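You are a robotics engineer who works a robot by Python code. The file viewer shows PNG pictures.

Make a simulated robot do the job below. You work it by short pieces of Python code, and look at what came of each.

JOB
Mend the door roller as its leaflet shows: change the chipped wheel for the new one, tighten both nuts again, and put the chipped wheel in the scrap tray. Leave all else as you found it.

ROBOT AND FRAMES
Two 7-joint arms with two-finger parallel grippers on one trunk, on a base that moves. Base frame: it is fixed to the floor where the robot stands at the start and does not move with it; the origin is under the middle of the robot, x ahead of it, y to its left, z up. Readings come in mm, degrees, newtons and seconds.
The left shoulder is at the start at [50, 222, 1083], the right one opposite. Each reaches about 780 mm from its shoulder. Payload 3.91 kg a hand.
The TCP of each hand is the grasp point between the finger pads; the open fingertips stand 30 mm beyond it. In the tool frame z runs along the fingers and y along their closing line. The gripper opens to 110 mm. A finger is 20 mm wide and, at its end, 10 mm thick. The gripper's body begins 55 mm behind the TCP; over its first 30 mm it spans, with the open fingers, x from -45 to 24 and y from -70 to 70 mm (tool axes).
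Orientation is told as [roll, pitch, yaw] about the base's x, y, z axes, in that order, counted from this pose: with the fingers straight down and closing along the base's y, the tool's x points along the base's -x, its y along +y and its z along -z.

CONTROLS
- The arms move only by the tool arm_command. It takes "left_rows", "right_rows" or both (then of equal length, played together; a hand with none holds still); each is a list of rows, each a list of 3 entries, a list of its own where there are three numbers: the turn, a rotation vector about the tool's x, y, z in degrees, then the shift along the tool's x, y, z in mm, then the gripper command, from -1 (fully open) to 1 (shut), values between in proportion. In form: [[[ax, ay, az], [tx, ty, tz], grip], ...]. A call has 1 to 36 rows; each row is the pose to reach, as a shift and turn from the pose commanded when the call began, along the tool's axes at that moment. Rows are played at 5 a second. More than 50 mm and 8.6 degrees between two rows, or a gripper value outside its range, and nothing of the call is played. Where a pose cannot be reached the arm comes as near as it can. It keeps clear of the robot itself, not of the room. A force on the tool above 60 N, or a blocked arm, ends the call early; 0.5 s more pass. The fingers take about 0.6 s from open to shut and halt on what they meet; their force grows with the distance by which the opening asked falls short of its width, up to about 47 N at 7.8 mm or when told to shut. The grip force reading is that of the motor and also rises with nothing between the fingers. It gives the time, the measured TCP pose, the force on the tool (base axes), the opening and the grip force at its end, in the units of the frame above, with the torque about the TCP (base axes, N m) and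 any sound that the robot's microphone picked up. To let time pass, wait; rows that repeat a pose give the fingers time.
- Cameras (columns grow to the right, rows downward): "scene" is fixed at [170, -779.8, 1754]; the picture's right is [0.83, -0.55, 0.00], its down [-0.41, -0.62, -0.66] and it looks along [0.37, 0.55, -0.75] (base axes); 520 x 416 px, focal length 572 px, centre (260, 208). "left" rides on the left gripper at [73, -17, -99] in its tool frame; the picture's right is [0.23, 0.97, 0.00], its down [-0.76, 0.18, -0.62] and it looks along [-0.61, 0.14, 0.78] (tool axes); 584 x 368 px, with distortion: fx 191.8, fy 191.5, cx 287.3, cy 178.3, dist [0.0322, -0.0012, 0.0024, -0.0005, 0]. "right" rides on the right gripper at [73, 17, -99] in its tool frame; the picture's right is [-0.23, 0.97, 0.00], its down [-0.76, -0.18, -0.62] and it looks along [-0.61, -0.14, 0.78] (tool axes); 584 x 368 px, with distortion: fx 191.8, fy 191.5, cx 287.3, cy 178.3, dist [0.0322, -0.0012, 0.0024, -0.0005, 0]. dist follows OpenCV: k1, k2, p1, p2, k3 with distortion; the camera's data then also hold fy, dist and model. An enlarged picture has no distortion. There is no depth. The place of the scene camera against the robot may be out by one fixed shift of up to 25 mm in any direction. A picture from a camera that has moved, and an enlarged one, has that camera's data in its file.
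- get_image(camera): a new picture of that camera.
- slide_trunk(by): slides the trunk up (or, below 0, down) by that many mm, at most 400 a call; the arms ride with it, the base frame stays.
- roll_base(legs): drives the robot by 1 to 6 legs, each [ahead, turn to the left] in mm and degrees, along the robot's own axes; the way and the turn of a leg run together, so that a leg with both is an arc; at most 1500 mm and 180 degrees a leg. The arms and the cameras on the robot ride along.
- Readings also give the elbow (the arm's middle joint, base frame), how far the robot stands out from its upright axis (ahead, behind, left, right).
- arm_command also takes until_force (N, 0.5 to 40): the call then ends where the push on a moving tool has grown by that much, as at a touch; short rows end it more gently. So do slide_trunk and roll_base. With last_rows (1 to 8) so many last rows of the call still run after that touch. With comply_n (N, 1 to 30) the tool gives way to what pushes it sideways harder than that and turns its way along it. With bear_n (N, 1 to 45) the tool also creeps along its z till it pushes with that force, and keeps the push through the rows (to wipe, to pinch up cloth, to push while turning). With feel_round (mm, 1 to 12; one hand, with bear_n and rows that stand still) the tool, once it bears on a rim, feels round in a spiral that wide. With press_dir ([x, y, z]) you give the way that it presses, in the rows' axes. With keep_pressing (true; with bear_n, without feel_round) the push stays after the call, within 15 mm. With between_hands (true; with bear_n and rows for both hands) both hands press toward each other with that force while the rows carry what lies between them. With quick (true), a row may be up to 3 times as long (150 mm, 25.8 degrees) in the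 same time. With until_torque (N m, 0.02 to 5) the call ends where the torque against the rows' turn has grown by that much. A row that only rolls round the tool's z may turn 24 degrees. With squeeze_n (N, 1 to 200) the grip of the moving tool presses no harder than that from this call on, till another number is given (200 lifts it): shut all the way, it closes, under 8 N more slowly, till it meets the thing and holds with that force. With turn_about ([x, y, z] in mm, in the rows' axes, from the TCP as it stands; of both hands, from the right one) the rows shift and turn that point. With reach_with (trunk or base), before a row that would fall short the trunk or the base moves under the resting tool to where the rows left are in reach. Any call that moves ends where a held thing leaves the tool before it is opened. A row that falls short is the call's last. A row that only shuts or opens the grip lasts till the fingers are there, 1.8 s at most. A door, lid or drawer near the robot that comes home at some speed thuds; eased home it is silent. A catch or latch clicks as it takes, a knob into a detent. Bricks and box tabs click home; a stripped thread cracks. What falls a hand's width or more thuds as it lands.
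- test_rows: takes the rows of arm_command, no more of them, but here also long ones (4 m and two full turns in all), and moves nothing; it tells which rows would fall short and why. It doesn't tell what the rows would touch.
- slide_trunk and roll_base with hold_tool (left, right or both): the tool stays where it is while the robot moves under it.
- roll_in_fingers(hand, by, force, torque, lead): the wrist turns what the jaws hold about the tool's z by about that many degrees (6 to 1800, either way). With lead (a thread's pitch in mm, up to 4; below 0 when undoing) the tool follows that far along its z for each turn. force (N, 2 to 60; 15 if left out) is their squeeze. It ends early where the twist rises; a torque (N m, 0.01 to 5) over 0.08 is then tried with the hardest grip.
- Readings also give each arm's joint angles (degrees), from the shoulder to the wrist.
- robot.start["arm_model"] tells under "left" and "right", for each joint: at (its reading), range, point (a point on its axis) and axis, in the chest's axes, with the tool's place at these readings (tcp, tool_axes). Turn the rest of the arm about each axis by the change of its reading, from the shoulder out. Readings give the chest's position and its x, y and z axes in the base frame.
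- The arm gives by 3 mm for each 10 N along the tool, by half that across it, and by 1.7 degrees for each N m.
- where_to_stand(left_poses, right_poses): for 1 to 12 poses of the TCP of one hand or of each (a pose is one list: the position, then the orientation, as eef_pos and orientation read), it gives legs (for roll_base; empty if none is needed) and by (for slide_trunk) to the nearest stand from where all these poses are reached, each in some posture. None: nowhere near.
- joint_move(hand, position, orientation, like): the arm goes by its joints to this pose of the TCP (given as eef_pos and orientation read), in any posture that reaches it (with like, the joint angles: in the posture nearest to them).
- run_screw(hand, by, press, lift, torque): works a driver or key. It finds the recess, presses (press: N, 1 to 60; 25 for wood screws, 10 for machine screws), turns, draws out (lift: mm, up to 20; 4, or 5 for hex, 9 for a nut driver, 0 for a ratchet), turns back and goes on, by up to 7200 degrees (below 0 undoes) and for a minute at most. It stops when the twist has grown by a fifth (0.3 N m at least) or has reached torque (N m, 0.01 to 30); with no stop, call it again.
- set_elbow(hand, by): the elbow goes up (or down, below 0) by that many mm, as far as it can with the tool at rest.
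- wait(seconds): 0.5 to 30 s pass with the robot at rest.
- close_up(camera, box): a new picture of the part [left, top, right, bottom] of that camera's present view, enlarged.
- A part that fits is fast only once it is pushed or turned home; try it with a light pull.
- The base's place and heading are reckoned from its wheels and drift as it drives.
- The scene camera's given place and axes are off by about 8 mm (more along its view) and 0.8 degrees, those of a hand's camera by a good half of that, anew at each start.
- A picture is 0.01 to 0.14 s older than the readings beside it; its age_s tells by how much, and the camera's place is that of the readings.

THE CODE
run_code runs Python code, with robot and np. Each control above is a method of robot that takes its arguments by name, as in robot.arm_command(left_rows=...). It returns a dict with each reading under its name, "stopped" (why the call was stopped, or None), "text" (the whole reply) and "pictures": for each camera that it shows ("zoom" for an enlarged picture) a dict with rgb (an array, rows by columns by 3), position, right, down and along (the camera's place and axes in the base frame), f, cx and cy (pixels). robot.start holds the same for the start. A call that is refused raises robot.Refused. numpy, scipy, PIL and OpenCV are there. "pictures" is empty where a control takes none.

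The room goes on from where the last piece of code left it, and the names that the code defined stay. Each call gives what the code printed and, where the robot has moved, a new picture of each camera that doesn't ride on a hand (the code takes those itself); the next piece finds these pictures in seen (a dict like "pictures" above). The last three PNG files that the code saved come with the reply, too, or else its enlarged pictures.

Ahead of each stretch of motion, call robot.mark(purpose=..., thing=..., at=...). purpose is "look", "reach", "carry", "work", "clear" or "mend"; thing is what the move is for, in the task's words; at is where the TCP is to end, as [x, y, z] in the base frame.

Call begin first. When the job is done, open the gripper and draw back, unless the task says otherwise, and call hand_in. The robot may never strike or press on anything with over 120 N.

Request:
begin()

```text
The code runs in /workdir/runs/start0.
time_s: 0.0
left_eef_pos: [458.4, 82.3, 989.9]
left_orientation: [0.0, 0.1, 0.0]
left_contact_force: [-0.1, -0.6, -0.3]
left_moment: [0.01, 0.01, 0.02]
left_gripper_width: 109.9
left_grasp_force: 0.0
left_joint angles: [88.5, 23.3, -69.5, 90.1, 88.6, -109.9, 66.3]
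left_elbow: [329.9, 325.4, 1083.3]
right_eef_pos: [347.5, -206.6, 978.8]
right_orientation: [0.0, 0.0, -0.1]
right_contact_force: [0.4, 0.0, 0.5]
right_moment: [-0.01, 0.0, 0.02]
right_gripper_width: 109.8
right_grasp_force: 0.1
right_joint angles: [75.6, 51.4, -54.2, 124.1, -83.6, 115.2, -108.8]
right_elbow: [243.5, -443.2, 1042.3]
trunk travel left (down, up): [-325.0, 157.0]
robot x, y, heading: [-0.0, -4.3, 0.1]
stands out: [503.0, 293.0, 392.0, 514.0]
chest position: [-1.2, 0.4, 1082.8]
chest axes: [[1.0, 0.0, 0.0], [0.0, 1.0, 0.0], [0.0, 0.0, 1.0]]
at 0 s; pictures: scene
```

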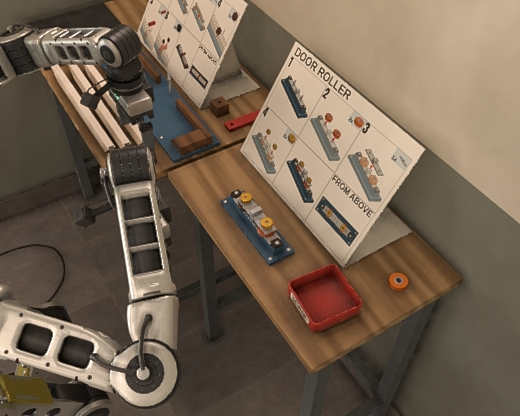

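```python
from PIL import Image
import cv2
print(robot.start.keys())
print(robot.start['text'])
def save(p,name,scale=1):
    im=Image.fromarray(np.asarray(p['rgb']).astype(np.uint8))
    if scale!=1: im=im.resize((int(im.width*scale),int(im.height*scale)),Image.LANCZOS)
    im.save(name)
r=robot.close_up(camera='scene',box=[235,30,435,270])
print(r['text'])
z=r['pictures']['zoom']; print(z['rgb'].shape, {k:v for k,v in z.items() if k!='rgb'})
save(z,'leaf.png')
r=robot.close_up(camera='scene',box=[210,180,310,270])
z=r['pictures']['zoom']; save(z,'roller.png')
print(robot.start['arm_model'])
```

```text
dict_keys(['stopped', 'text', 'time_s', 'left_eef_pos', 'left_orientation', 'left_contact_force', 'left_moment', 'left_gripper_width', 'left_grasp_force', 'left_joint angles', 'left_elbow', 'right_eef_pos', 'right_orientation', 'right_contact_force', 'right_moment', 'right_gripper_width', 'right_grasp_force', 'right_joint angles', 'right_elbow', 'trunk travel left (down, up)', 'robot x, y, heading', 'stands out', 'chest position', 'chest axes', 'pictures', 'arm_model'])
time_s: 0.0
left_eef_pos: [458.4, 82.3, 989.9]
left_orientation: [0.0, 0.1, 0.0]
left_contact_force: [-0.1, -0.6, -0.3]
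left_moment: [0.01, 0.01, 0.02]
left_gripper_width: 109.9
left_grasp_force: 0.0
left_joint angles: [88.5, 23.3, -69.5, 90.1, 88.6, -109.9, 66.3]
left_elbow: [329.9, 325.4, 1083.3]
right_eef_pos: [347.5, -206.6, 978.8]
right_orientation: [0.0, 0.0, -0.1]
right_contact_force: [0.4, 0.0, 0.5]
right_moment: [-0.01, 0.0, 0.02]
right_gripper_width: 109.8
right_grasp_force: 0.1
right_joint angles: [75.6, 51.4, -54.2, 124.1, -83.6, 115.2, -108.8]
right_elbow: [243.5, -443.2, 1042.3]
trunk travel left (down, up): [-325.0, 157.0]
robot x, y, heading: [-0.0, -4.3, 0.1]
stands out: [503.0, 293.0, 392.0, 514.0]
chest position: [-1.2, 0.4, 1082.8]
chest axes: [[1.0, 0.0, 0.0], [0.0, 1.0, 0.0], [0.0, 0.0, 1.0]]
1.73 times; it has an f, cx and cy of its own
(416, 520, 3) {'position': array([ 170. , -779.8, 1754. ]), 'right': array([ 0.8342, -0.5515,  0.    ]), 'down': array([-0.4123, -0.6236, -0.6642]), 'along': array([ 0.3663,  0.5541, -0.7475]), 'f': 990.6, 'cx': 130.0, 'cy': 308.5, 'age_s': 0.061}
{'left': {'at': [88.47, 23.35, -69.53, 90.11, 88.55, -109.88, 66.26], 'range': [[-66.0, 170.0], [-23.0, 147.0], [-147.0, 147.0], [2.0, 144.0], [-164.0, 164.0], [-115.0, 115.0], [-172.0, 172.0]], 'point': [[50.0, 157.8, 0.0], [50.0, 222.2, 0.0], [131.9, 257.6, -2.2], [330.7, 323.0, -0.5], [384.0, 251.5, 30.4], [458.2, 82.9, 96.9], [458.2, 82.9, 41.9]], 'axis': [[0.0, -1.0, 0.0], [0.0266, 0.0, 0.9996], [-0.9178, -0.3963, 0.0244], [0.1136, -0.3212, -0.9402], [-0.3787, 0.8609, -0.3398], [-0.9153, -0.4027, 0.0], [0.0001, -0.0001, 1.0]], 'slides': [False, False, False, False, False, False, False], 'tcp': [458.2, 83.0, -93.1], 'tool_axes': [[-1.0, -0.0002, 0.0001], [-0.0002, 1.0, 0.0001], [-0.0001, 0.0001, -1.0]]}, 'right': {'at': [75.63, 51.43, -54.24, 124.06, -83.61, 115.16, -108.77], 'range': [[-66.0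, 170.0], [-23.0, 147.0], [-147.0, 147.0], [2.0, 144.0], [-164.0, 164.0], [-115.0, 115.0], [-172.0, 172.0]], 'point': [[50.0, -157.8, 0.0], [50.0, -222.2, 0.0], [103.9, -292.0, -13.8], [244.9, -444.8, -37.9], [290.3, -373.1, 3.3], [347.3, -205.3, 86.6], [347.3, -205.3, 31.6]], 'axis': [[0.0, -1.0, 0.0], [-0.2482, 0.0, -0.9687], [0.6039, -0.7819, -0.1547], [-0.2412, -0.3643, 0.8995], [0.2912, 0.857, 0.4252], [-0.9469, 0.3217, 0.0001], [0.0, 0.0001, -1.0]], 'slides': [False, False, False, False, False, False, False], 'tcp': [347.3, -205.3, -103.4], 'tool_axes': [[-1.0, -0.0002, 0.0], [-0.0002, 1.0, 0.0001], [0.0, 0.0001, -1.0]]}}
at 0 s; pictures: leaf.png, roller.png
```

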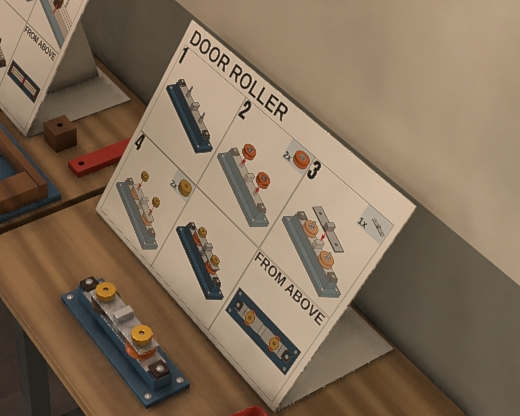

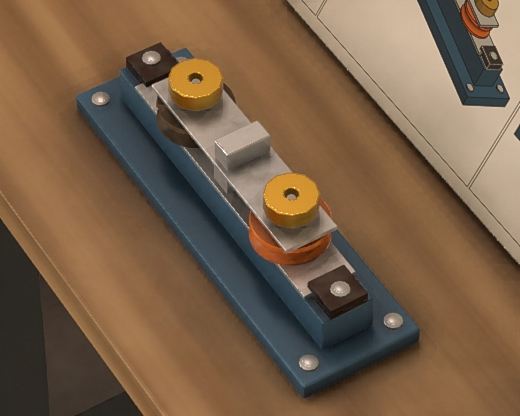

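```python
def zoom(cam,box,name,scale=2):
    r=robot.close_up(camera=cam,box=box); z=r['pictures']['zoom']; save(z,name,scale); return z
z=zoom('scene',[270,55,360,145],'a.png')
z=zoom('scene',[335,110,425,215],'b.png')
z=zoom('scene',[240,100,330,210],'c.png')
```

```text
at 0 s; pictures: a.png, b.png, c.png
```

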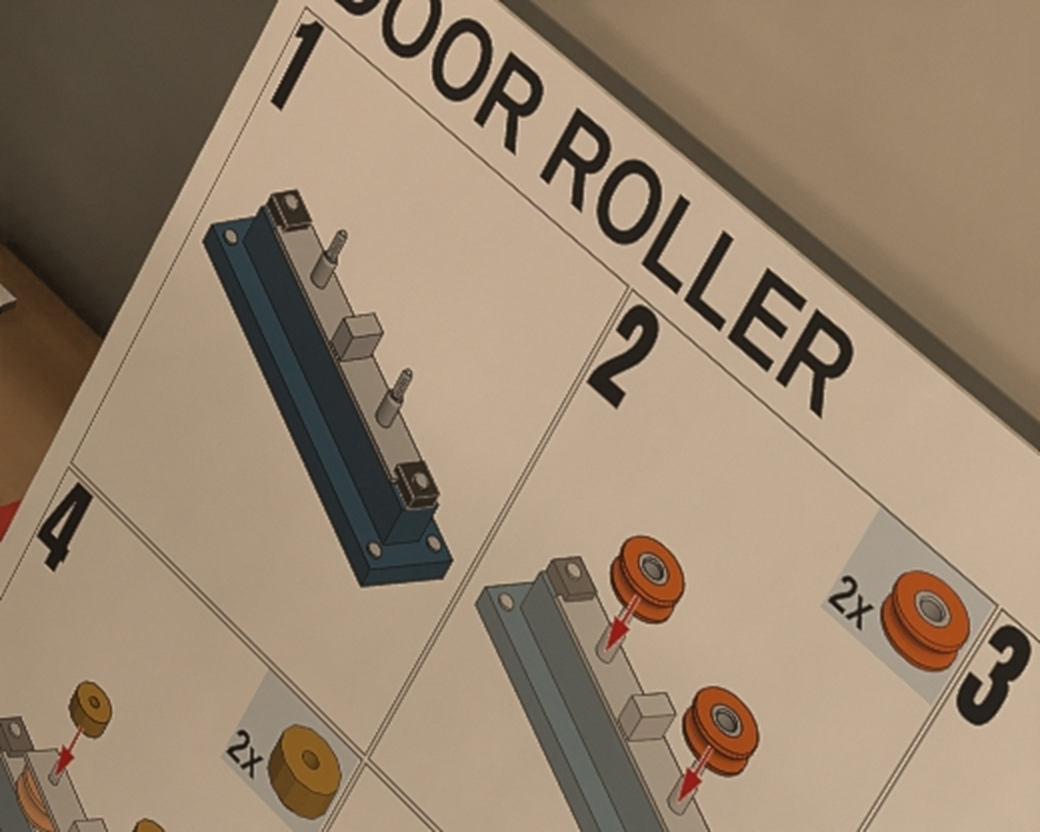

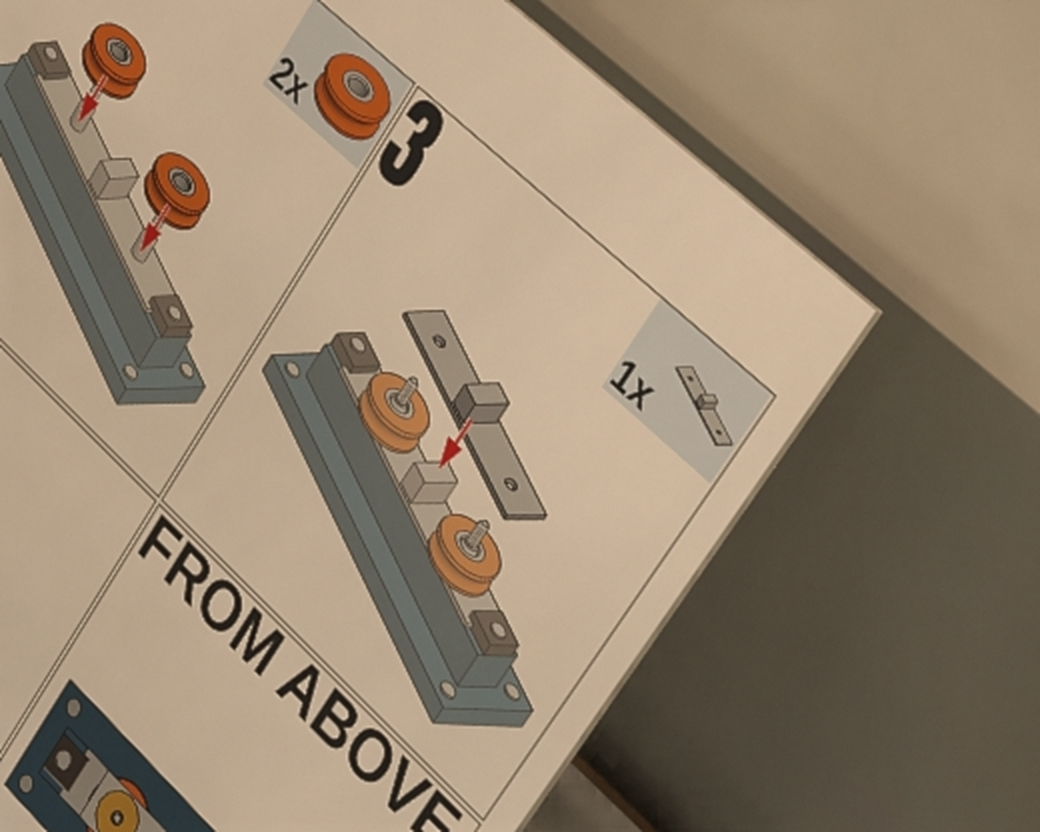

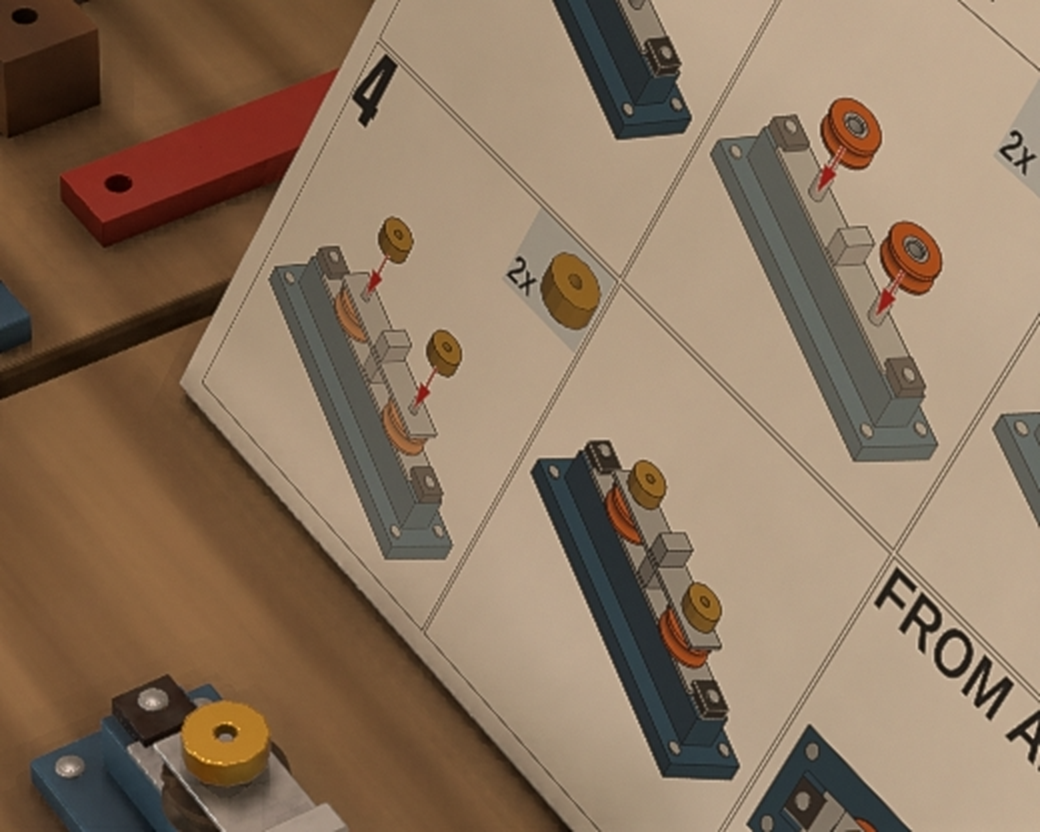

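```python
z=zoom('scene',[280,245,420,345],'a.png')
r=robot.get_image(camera='right'); pr=r['pictures']['right']; save(pr,'b.png',2); print({k:v for k,v in pr.items() if k!='rgb'})
r=robot.get_image(camera='left'); pl=r['pictures']['left']; save(pl,'c.png',2); print({k:v for k,v in pl.items() if k!='rgb'})
```

```text
{'position': array([ 274.2, -187.1, 1078.8]), 'right': array([ 2.272e-01,  9.739e-01, -2.000e-04]), 'down': array([ 0.7621, -0.1776,  0.6228]), 'along': array([ 0.6064, -0.1416, -0.7824]), 'f': 191.8, 'cx': 287.3, 'cy': 178.3, 'fy': 191.5, 'dist': array([ 0.0322, -0.0012,  0.0024, -0.0005,  0.    ]), 'model': 'radial', 'age_s': 0.042}
{'position': array([ 386. ,   66.3, 1087.8]), 'right': array([-2.273e-01,  9.738e-01, -5.000e-04]), 'down': array([0.7613, 0.178 , 0.6234]), 'along': array([ 0.6072,  0.1412, -0.7819]), 'f': 191.8, 'cx': 287.3, 'cy': 178.3, 'fy': 191.5, 'dist': array([ 0.0322, -0.0012,  0.0024, -0.0005,  0.    ]), 'model': 'radial', 'age_s': 0.042}
at 0 s; pictures: a.png, b.png, c.png
```

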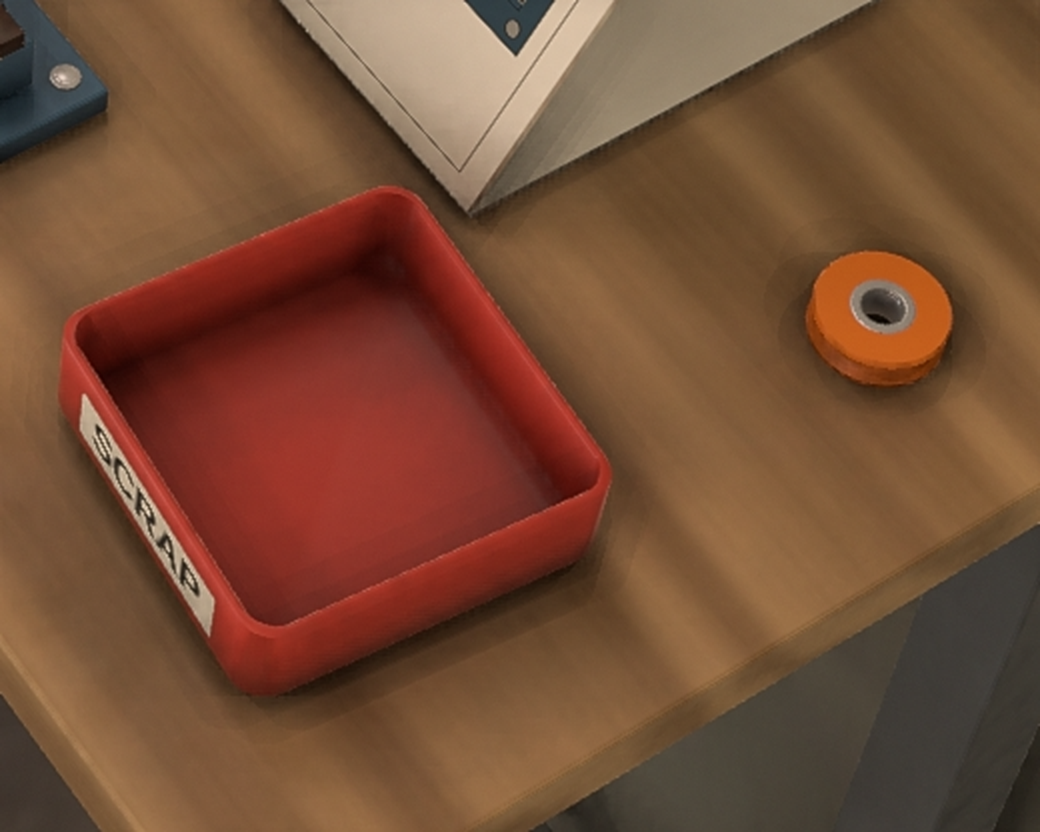

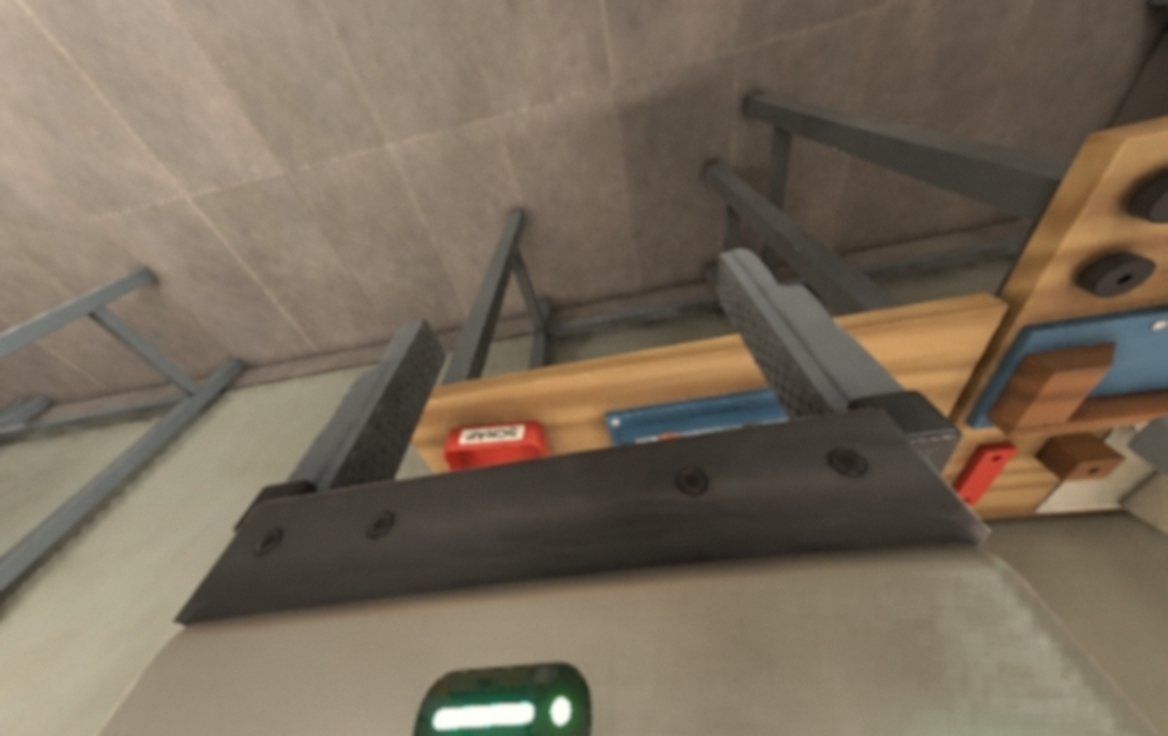

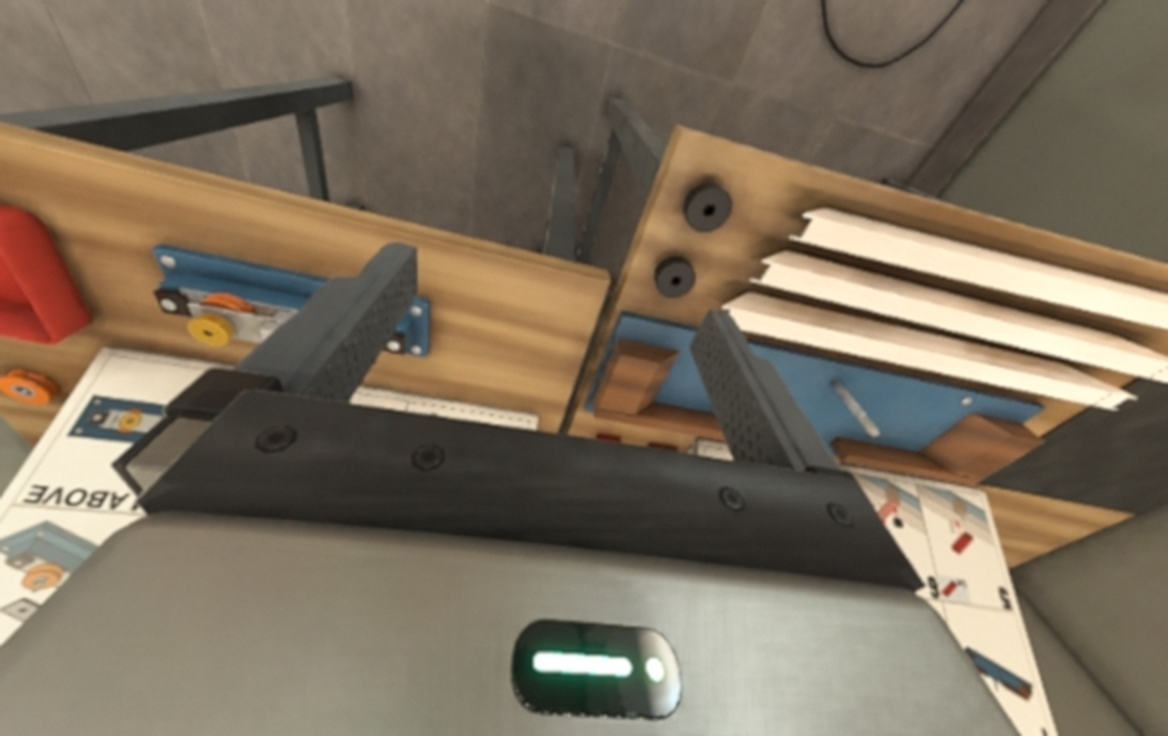

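```python
def ray(p,u,v):
    f=p['f']; fy=p.get('fy',f)
    if 'dist' in p:
        K=np.array([[f,0,p['cx']],[0,fy,p['cy']],[0,0,1.]])
        x,y=cv2.undistortPoints(np.array([[[u,v]]],float),K,np.array(p['dist'],float))[0,0]
    else:
        x=(u-p['cx'])/f; y=(v-p['cy'])/fy
    d=np.array(p['along'])+x*np.array(p['right'])+y*np.array(p['down'])
    return np.array(p['position'],float), d/np.linalg.norm(d)
def onz(p,u,v,z):
    o,d=ray(p,u,v); return o+d*(z-o[2])/d[2]
def tri(*rays):
    A=np.zeros((3,3)); b=np.zeros(3)
    for o,d in rays:
        M=np.eye(3)-np.outer(d,d); A+=M; b+=M@o
    x=np.linalg.solve(A,b)
    return x,[float(np.linalg.norm(np.cross(x-o,d))) for o,d in rays]
def proj(p,X):
    X=np.array(X,float)-np.array(p['position'])
    x=X@p['right']/(X@p['along']); y=X@p['down']/(X@p['along'])
    if 'dist' in p:
        k1,k2,p1,p2,k3=p['dist']; r2=x*x+y*y; s=1+k1*r2+k2*r2*r2+k3*r2**3
        x,y=x*s+2*p1*x*y+p2*(r2+2*x*x), y*s+p1*(r2+2*y*y)+2*p2*x*y
    return np.array([p['cx']+p['f']*x,p['cy']+p.get('fy',p['f'])*y])
np.set_printoptions(precision=2,suppress=True)
zl=zoom('left',[0,90,230,235],'a.png',2)
zs=zoom('scene',[212,182,302,270],'b.png',2)
zr=zoom('right',[200,160,420,260],'c.png',2)
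for z in (zl,zs,zr): print(z['rgb'].shape,{k:v for k,v in z.items() if k!='rgb'})
```

```text
(372, 584, 3) {'position': array([ 386. ,   66.3, 1087.8]), 'right': array([-0.23,  0.97, -0.  ]), 'down': array([0.76, 0.18, 0.62]), 'along': array([ 0.61,  0.14, -0.78]), 'f': 495.0, 'cx': 714.7, 'cy': 226.8, 'age_s': 0.042}
(416, 520, 3) {'position': array([ 170. , -779.8, 1754. ]), 'right': array([ 0.83, -0.55,  0.  ]), 'down': array([-0.41, -0.62, -0.66]), 'along': array([ 0.37,  0.55, -0.75]), 'f': 2701.5, 'cx': 274.2, 'cy': 122.9, 'age_s': 0.061}
(372, 584, 3) {'position': array([ 274.2, -187.1, 1078.8]), 'right': array([ 0.23,  0.97, -0.  ]), 'down': array([ 0.76, -0.18,  0.62]), 'along': array([ 0.61, -0.14, -0.78]), 'f': 514.7, 'cx': 232.5, 'cy': 101.8, 'age_s': 0.042}
at 0 s; pictures: a.png, b.png, c.png
```

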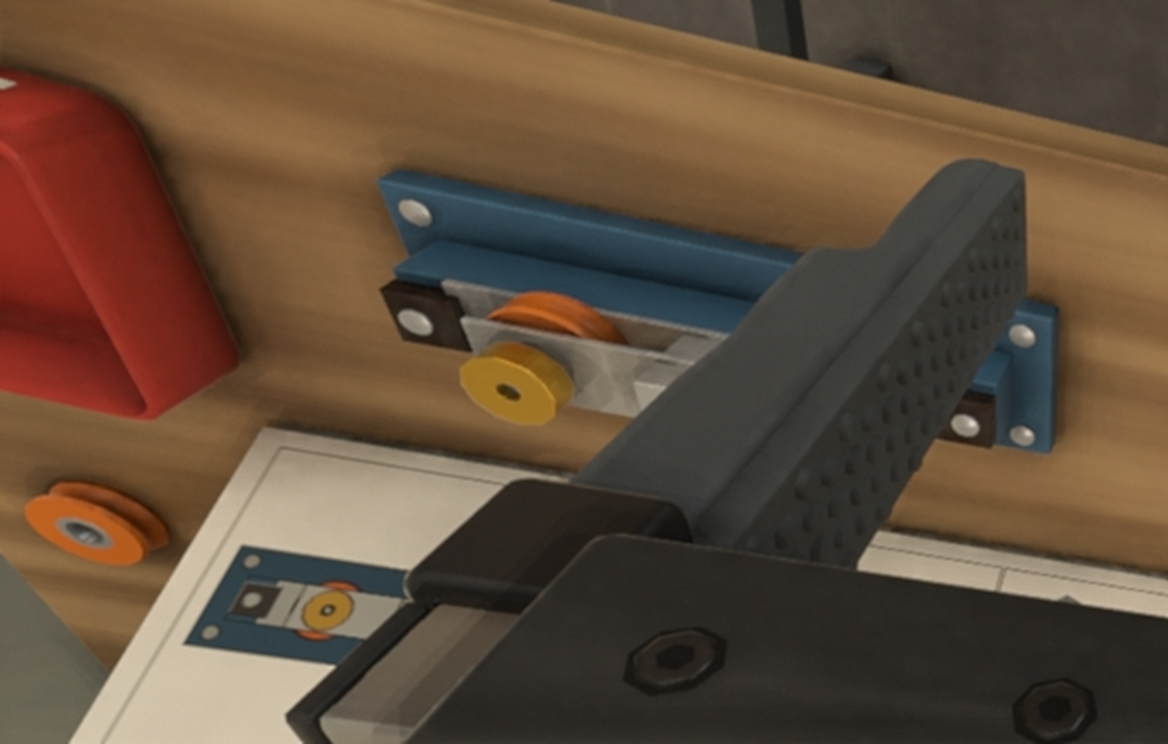

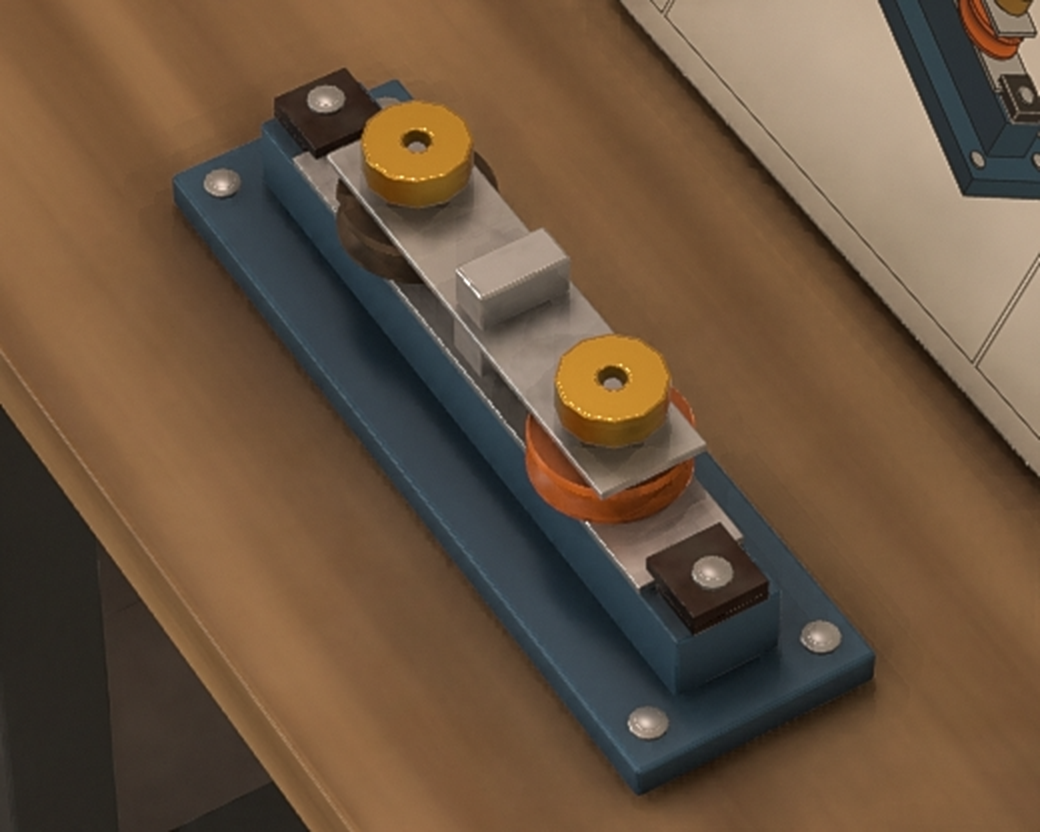

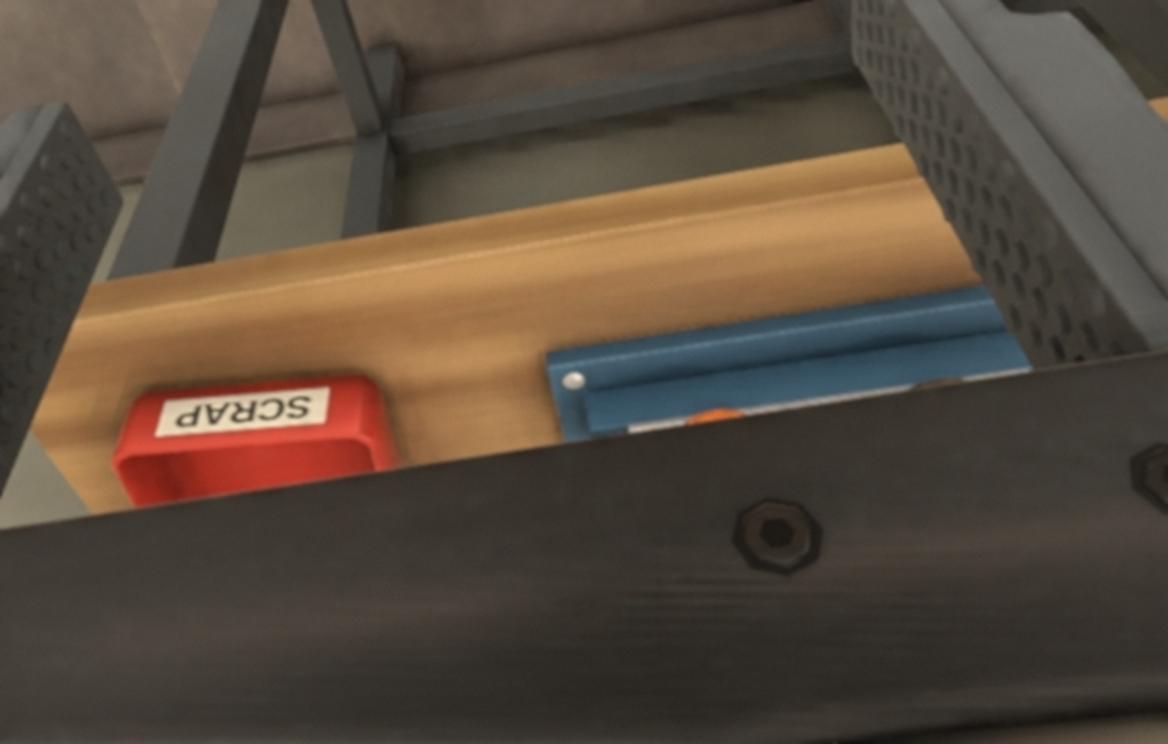

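```python
def R2(p,u,v,s=2): return ray(p,(u+.5)/s-.5,(v+.5)/s-.5)
pts={'screwFR':((647,722),(414,212)),'clampR':((712,571),(415,322)),'nutR':((613,377),(508,391)),'screwFL':((221,182),(1021,335)),'clampL':((325,99),(964,425))}
for k,(a,b) in pts.items():
    print(k,tri(R2(zs,*a),R2(zl,*b)))
print('FR l-r',tri(R2(zr,573,380),R2(zl,414,212)), 's-r',tri(R2(zr,573,380),R2(zs,647,722)))
ps=robot.start['pictures']['scene']
print('wheel',tri(ray(ps,398.7,280.3),R2(zl,85,533)))
```

```text
screwFR (array([ 578.86, -203.74,  807.13]), [3.156923166623087, 3.156923166623077])
clampR (array([ 601.6 , -193.38,  832.22]), [2.159547898016441, 2.159547898016515])
nutR (array([ 602.01, -152.79,  855.88]), [1.1749893079902893, 1.1749893079902305])
screwFL (array([578.39, -23.64, 815.11]), [1.3489281938368256, 1.3489281938370385])
clampL (array([600.88, -34.09, 838.65]), [0.4485820824993149, 0.44858208249915593])
FR l-r (array([ 591.3 , -216.21,  795.94]), [0.7297687136284363, 0.7297687136283763]) s-r (array([ 569.37, -213.35,  818.2 ]), [1.6522546221958854, 1.6522546221957968])
wheel (array([ 763.79, -387.95,  802.25]), [2.2226780853429227, 2.2226780853431474])
at 0 s; pictures: none, as the robot has not moved
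```

```python
def onz2(p,u,v,z,s=2):
    o,d=R2(p,u,v,s); return o+d*(z-o[2])/d[2]
print('nb corner',tri(R2(pl,680,127),R2(pr,1090,135)))
print('our LF corner',tri(R2(pl,610,274),R2(pr,1006,306)))
print('disc1',tri(R2(pl,709,210),R2(pr,1167,200)),'disc2',tri(R2(pl,676,280),R2(pr,1122,278)))
print('feet L',onz2(pl,566,148,0),onz2(pl,614,100,0),onz2(pl,348,88,0))
print('feet R',onz2(pr,712,168,0),onz2(pr,752,102,0),onz2(pr,516,212,0),onz2(pr,148,272,0))
for z in (785,):
    print('leaflet bottom L cam',onz2(zl,268,427,z), onz2(pl,537,415,z))
    print('scene bench corners',[onz(ps,u,v,z+12) for u,v in [(168,172),(311,371),(463,279)]])
    print('scene leaflet bottom',[onz(ps,u,v,z+12) for u,v in [(240,151),(343,266)]])
    print('tray top',[onz(ps,u,v,z+12+35) for u,v in [(289,283),(332,264),(362,302),(316,323)]])
# leaflet top corners: same y as the bottom corners
for (u,v),(ub,vb) in (((295,41),(240,151)),((426,149),(343,266))):
    b=onz(ps,ub,vb,797); o,d=ray(ps,u,v); print('top',o+d*(b[1]-o[1])/d[1])
print(robot.where_to_stand(right_poses=[[612,-165,850,0,0,0],[612,-85,850,0,0,0],[775,-400,810,0,0,0],[612,-340,850,0,0,0]],left_poses=[[612,-125,860,0,0,-90],[612,-85,850,0,0,0]]))
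```

```text
nb corner (array([410.49, 152.5 , 758.29]), [2.014951608175033, 2.0149516081749925])
our LF corner (array([524.95, 128.09, 788.74]), [1.5654426330316724, 1.5654426330316884])
disc1 (array([453.02, 185.34, 793.67]), [1.4811575370070427, 1.4811575370070647]) disc2 (array([507.13, 179.82, 804.08]), [2.213537851523519, 2.213537851523564])
feet L [579.38  87.42   0.  ] [456.97 176.05   0.  ] [ 578.35 -423.07    0.  ]
feet R [584.8  100.64   0.  ] [463.43 190.64   0.  ] [ 574.79 -424.45    0.  ] [  506.04 -1537.38     0.  ]
leaflet bottom L cam [ 709.56 -315.46  785.  ] [713.77  97.79 785.  ]
scene bench corners [array([519.87, 145.33, 797.  ]), array([ 500.07, -445.77,  797.  ]), array([ 874.93, -456.12,  797.  ])]
scene leaflet bottom [array([701.32, 113.06, 797.  ]), array([ 693.31, -297.47,  797.  ])]
tray top [array([ 561.62, -289.04,  832.  ]), array([ 659.03, -299.26,  832.  ]), array([ 651.44, -399.81,  832.  ]), array([ 552.  , -387.86,  832.  ])]
top [ 853.57  113.06 1050.68]
top [ 855.33 -297.47 1039.45]
{'stopped': None, 'text': 'legs: [[0.0, -26.6], [335.4, 0.0], [0.0, 26.6]]\nby: 0.0', 'legs': [[0.0, -26.6], [335.4, 0.0], [0.0, 26.6]], 'by': 0.0, 'pictures': {}}
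at 0 s; pictures: scene
```

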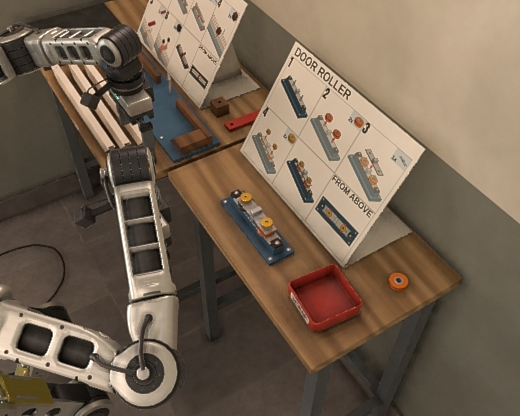

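```python
z=zoom('scene',[0,250,210,416],'a.png',2)
for X in [(0,0,0),(300,0,0),(300,-300,0),(228,-265,100),(300,0,300),(0,-300,300)]:
    print(X,proj(z,X)*2)
print(robot.where_to_stand(right_poses=[[612,-165,850,0,0,0],[612,-85,850,0,0,0],[775,-400,810,0,0,0],[612,-340,850,0,0,0]])['text'])
print(robot.where_to_stand(right_poses=[[612,-165,850,0,0,0],[612,-85,850,0,0,0]])['text'])
print(robot.where_to_stand(left_poses=[[612,-125,860,0,0,-90],[612,-85,850,0,0,0]])['text'])
print(robot.where_to_stand(left_poses=[[612,-125,860,0,0,0]])['text'])
print(robot.where_to_stand(right_poses=[[775,-400,810,0,0,0]])['text'])
```

```text
(0, 0, 0) [ 324.73 1062.79]
(300, 0, 0) [779.32 789.94]
(300, -300, 0) [1015.55 1216.94]
(228, -265, 100) [ 855.55 1184.47]
(300, 0, 300) [706.57 571.38]
(0, -300, 300) [ 396.24 1417.58]
legs: [[0.0, -26.6], [335.4, 0.0], [0.0, 26.6]]
by: 0.0
legs: [[150.0, 0.0]]
by: 0.0
legs: [[0.0, -45.0], [212.1, 0.0], [0.0, 45.0]]
by: 0.0
legs: [[0.0, -45.0], [212.1, 0.0], [0.0, 45.0]]
by: 0.0
legs: [[0.0, -26.6], [335.4, 0.0], [0.0, 26.6]]
by: 0.0
at 0 s; pictures: scene, a.png
```

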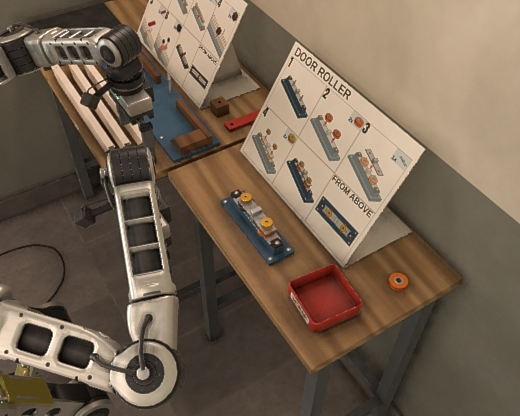

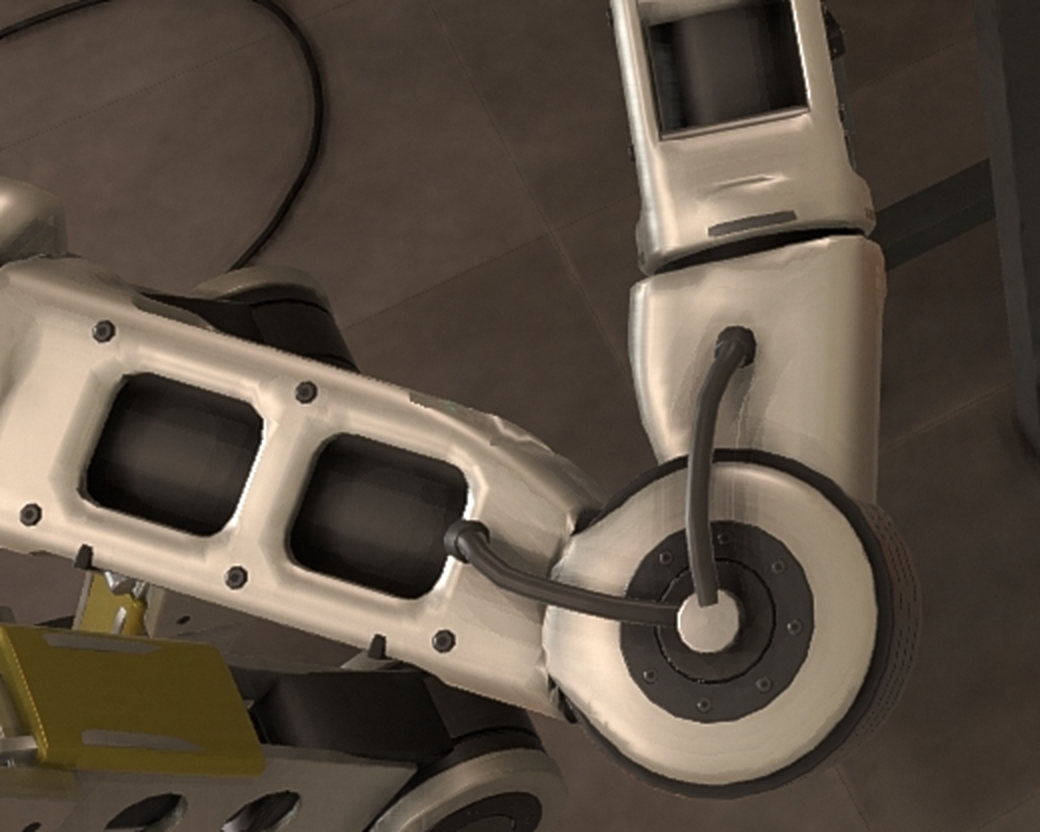

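```python
for h in (50,100,150,200,300,400,500,600):
    print(h,onz2(z,290,275,h),onz2(z,540,750,h),onz2(z,470,810,h))
zz=zoom('right',[300,0,584,170],'a.png',2)
print(robot.test_rows(right_rows=[[[0,0,0],[-265,41,129],-1]])['text'])
```

```text
50 [176.51 499.57  50.  ] [183.65  83.05  50.  ] [132.58  71.43  50.  ]
100 [176.31 462.03 100.  ] [183.25  57.73 100.  ] [133.68  46.45 100.  ]
150 [176.12 424.49 150.  ] [182.85  32.41 150.  ] [134.78  21.47 150.  ]
200 [175.93 386.95 200.  ] [182.45   7.09 200.  ] [135.88  -3.5  200.  ]
300 [175.55 311.87 300.  ] [181.64 -43.54 300.  ] [138.07 -53.46 300.  ]
400 [175.17 236.79 400.  ] [180.84 -94.18 400.  ] [ 140.27 -103.41  400.  ]
500 [174.79 161.71 500.  ] [ 180.04 -144.82  500.  ] [ 142.46 -153.37  500.  ]
600 [174.41  86.63 600.  ] [ 179.24 -195.45  600.  ] [ 144.66 -203.32  600.  ]
every row is in reach
at 0 s; pictures: scene, a.png
```

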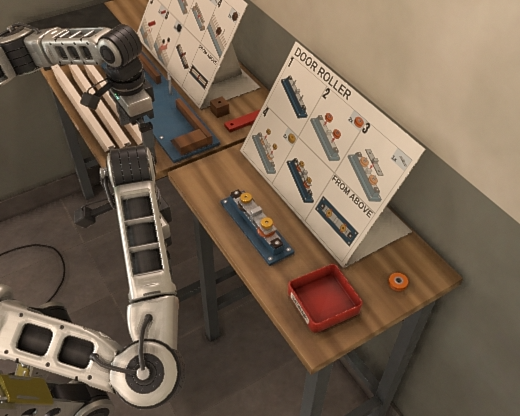

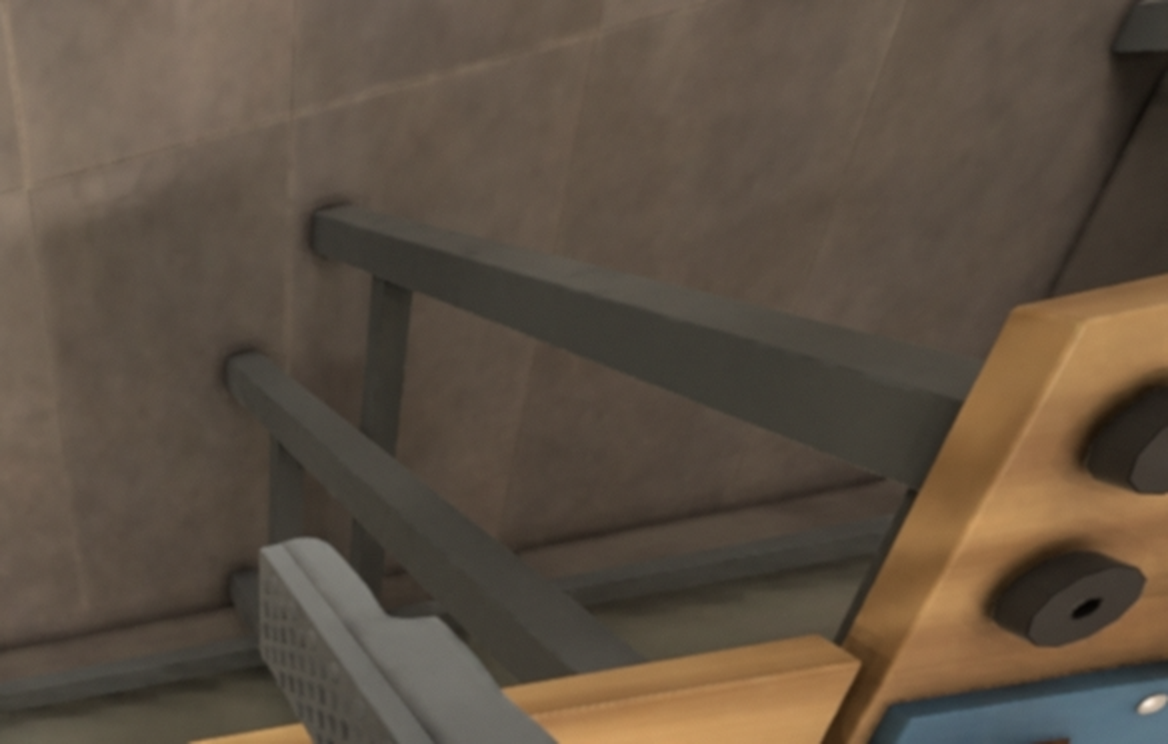

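```python
robot.mark(purpose='reach',thing='door roller',at=[580,-357,979])
r=robot.roll_base(legs=[[50,-40],[190,0],[50,40]])
print(r['text'])
last=r
pr=robot.get_image(camera='right')['pictures']['right']; save(pr,'b.png',2)
pl=robot.get_image(camera='left')['pictures']['left']; save(pl,'c.png',2)
```

```text
time_s: 5.4
left_eef_pos: [695.2, -61.4, 990.4]
left_orientation: [0.0, 0.0, 1.4]
left_contact_force: [-0.6, 0.1, -0.1]
left_moment: [0.02, 0.0, 0.03]
left_gripper_width: 109.9
left_grasp_force: 0.0
left_joint angles: [88.4, 23.3, -69.5, 90.1, 88.5, -109.9, 66.2]
left_elbow: [561.6, 176.9, 1079.8]
right_eef_pos: [590.5, -350.8, 980.1]
right_orientation: [-0.1, 0.0, 1.4]
right_contact_force: [-0.4, 0.0, 0.4]
right_moment: [0.02, 0.0, 0.0]
right_gripper_width: 109.8
right_grasp_force: 0.0
right_joint angles: [75.6, 51.4, -54.2, 124.1, -83.6, 115.2, -108.7]
right_elbow: [495.9, -592.2, 1045.4]
trunk travel left (down, up): [-325.0, 157.0]
robot x, y, heading: [240.1, -153.1, 1.5]
stands out: [503.0, 293.0, 392.0, 514.0]
chest position: [238.6, -153.8, 1083.5]
chest axes: [[0.9997, 0.0241, 0.0002], [-0.0241, 0.9997, 0.0002], [-0.0002, -0.0002, 1.0]]
at 5 s; pictures: scene, b.png, c.png
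```

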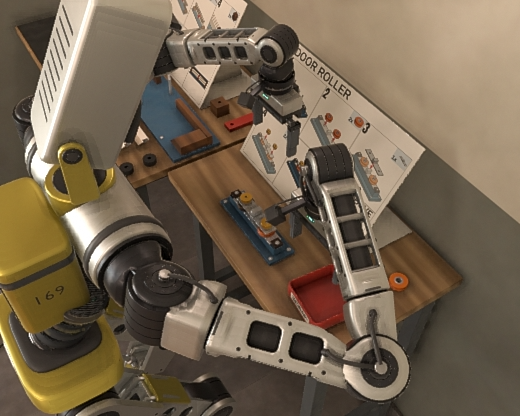

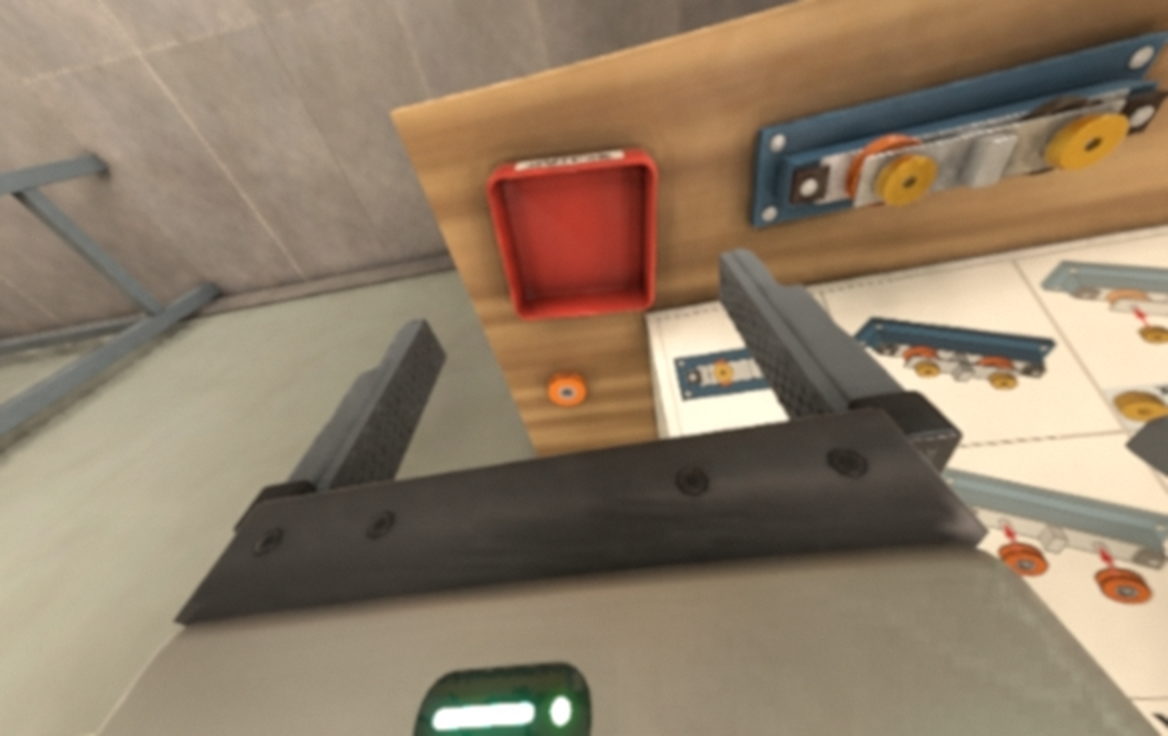

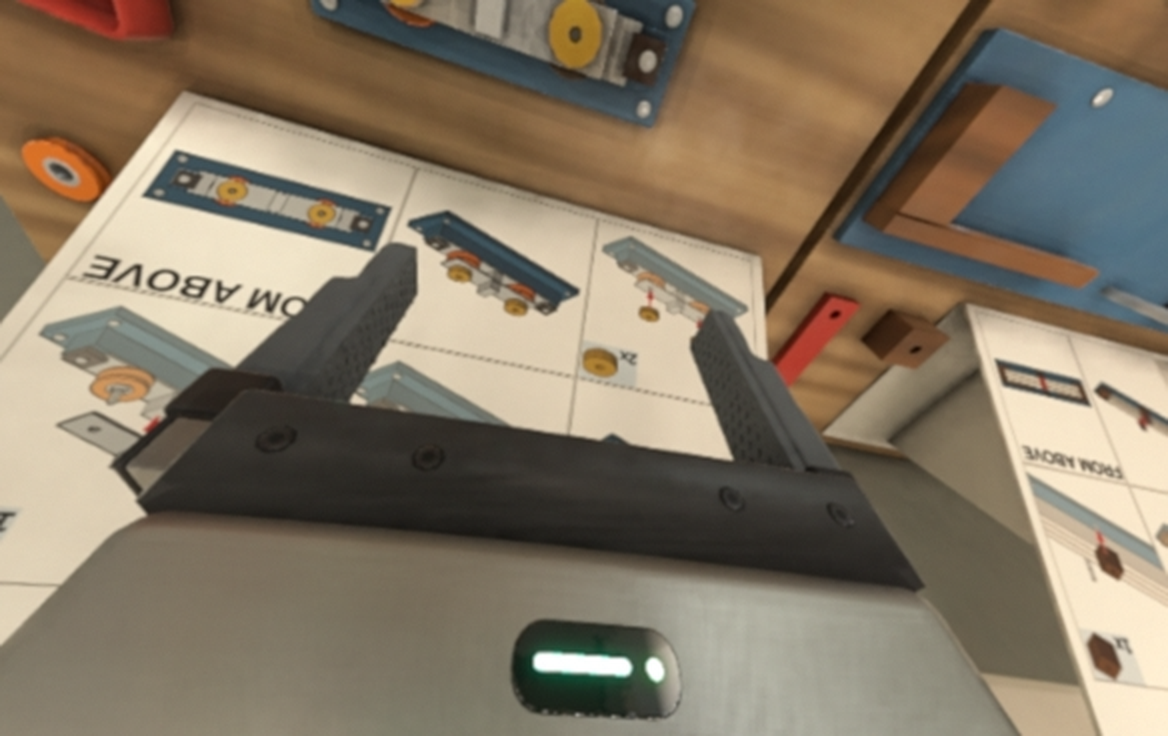

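```python
zr1=zoom('right',[368,5,584,125],'a.png',2)
zl1=zoom('left',[150,0,355,70],'b.png',2)
zr1w=zoom('right',[500,35,584,100],'c.png',2)
for z in (zr1,zl1,zr1w): print(z['rgb'].shape,{k:v for k,v in z.items() if k!='rgb'})
```

```text
(372, 584, 3) {'position': array([ 517.6, -335.2, 1079.7]), 'right': array([ 0.2 ,  0.98, -0.  ]), 'down': array([ 0.77, -0.16,  0.62]), 'along': array([ 0.61, -0.13, -0.78]), 'f': 558.1, 'cx': -229.4, 'cy': 507.5, 'age_s': 0.033}
(372, 584, 3) {'position': array([ 622.8,  -78.8, 1087.4]), 'right': array([-0.25,  0.97, -0.  ]), 'down': array([0.76, 0.2 , 0.62]), 'along': array([ 0.6 ,  0.16, -0.78]), 'f': 557.0, 'cx': 389.4, 'cy': 535.8, 'age_s': 0.034}
(372, 584, 3) {'position': array([ 517.6, -335.2, 1079.7]), 'right': array([ 0.2 ,  0.98, -0.  ]), 'down': array([ 0.77, -0.16,  0.62]), 'along': array([ 0.61, -0.13, -0.78]), 'f': 1127.5, 'cx': -1118.2, 'cy': 811.2, 'age_s': 0.033}
at 5 s; pictures: a.png, b.png, c.png
```

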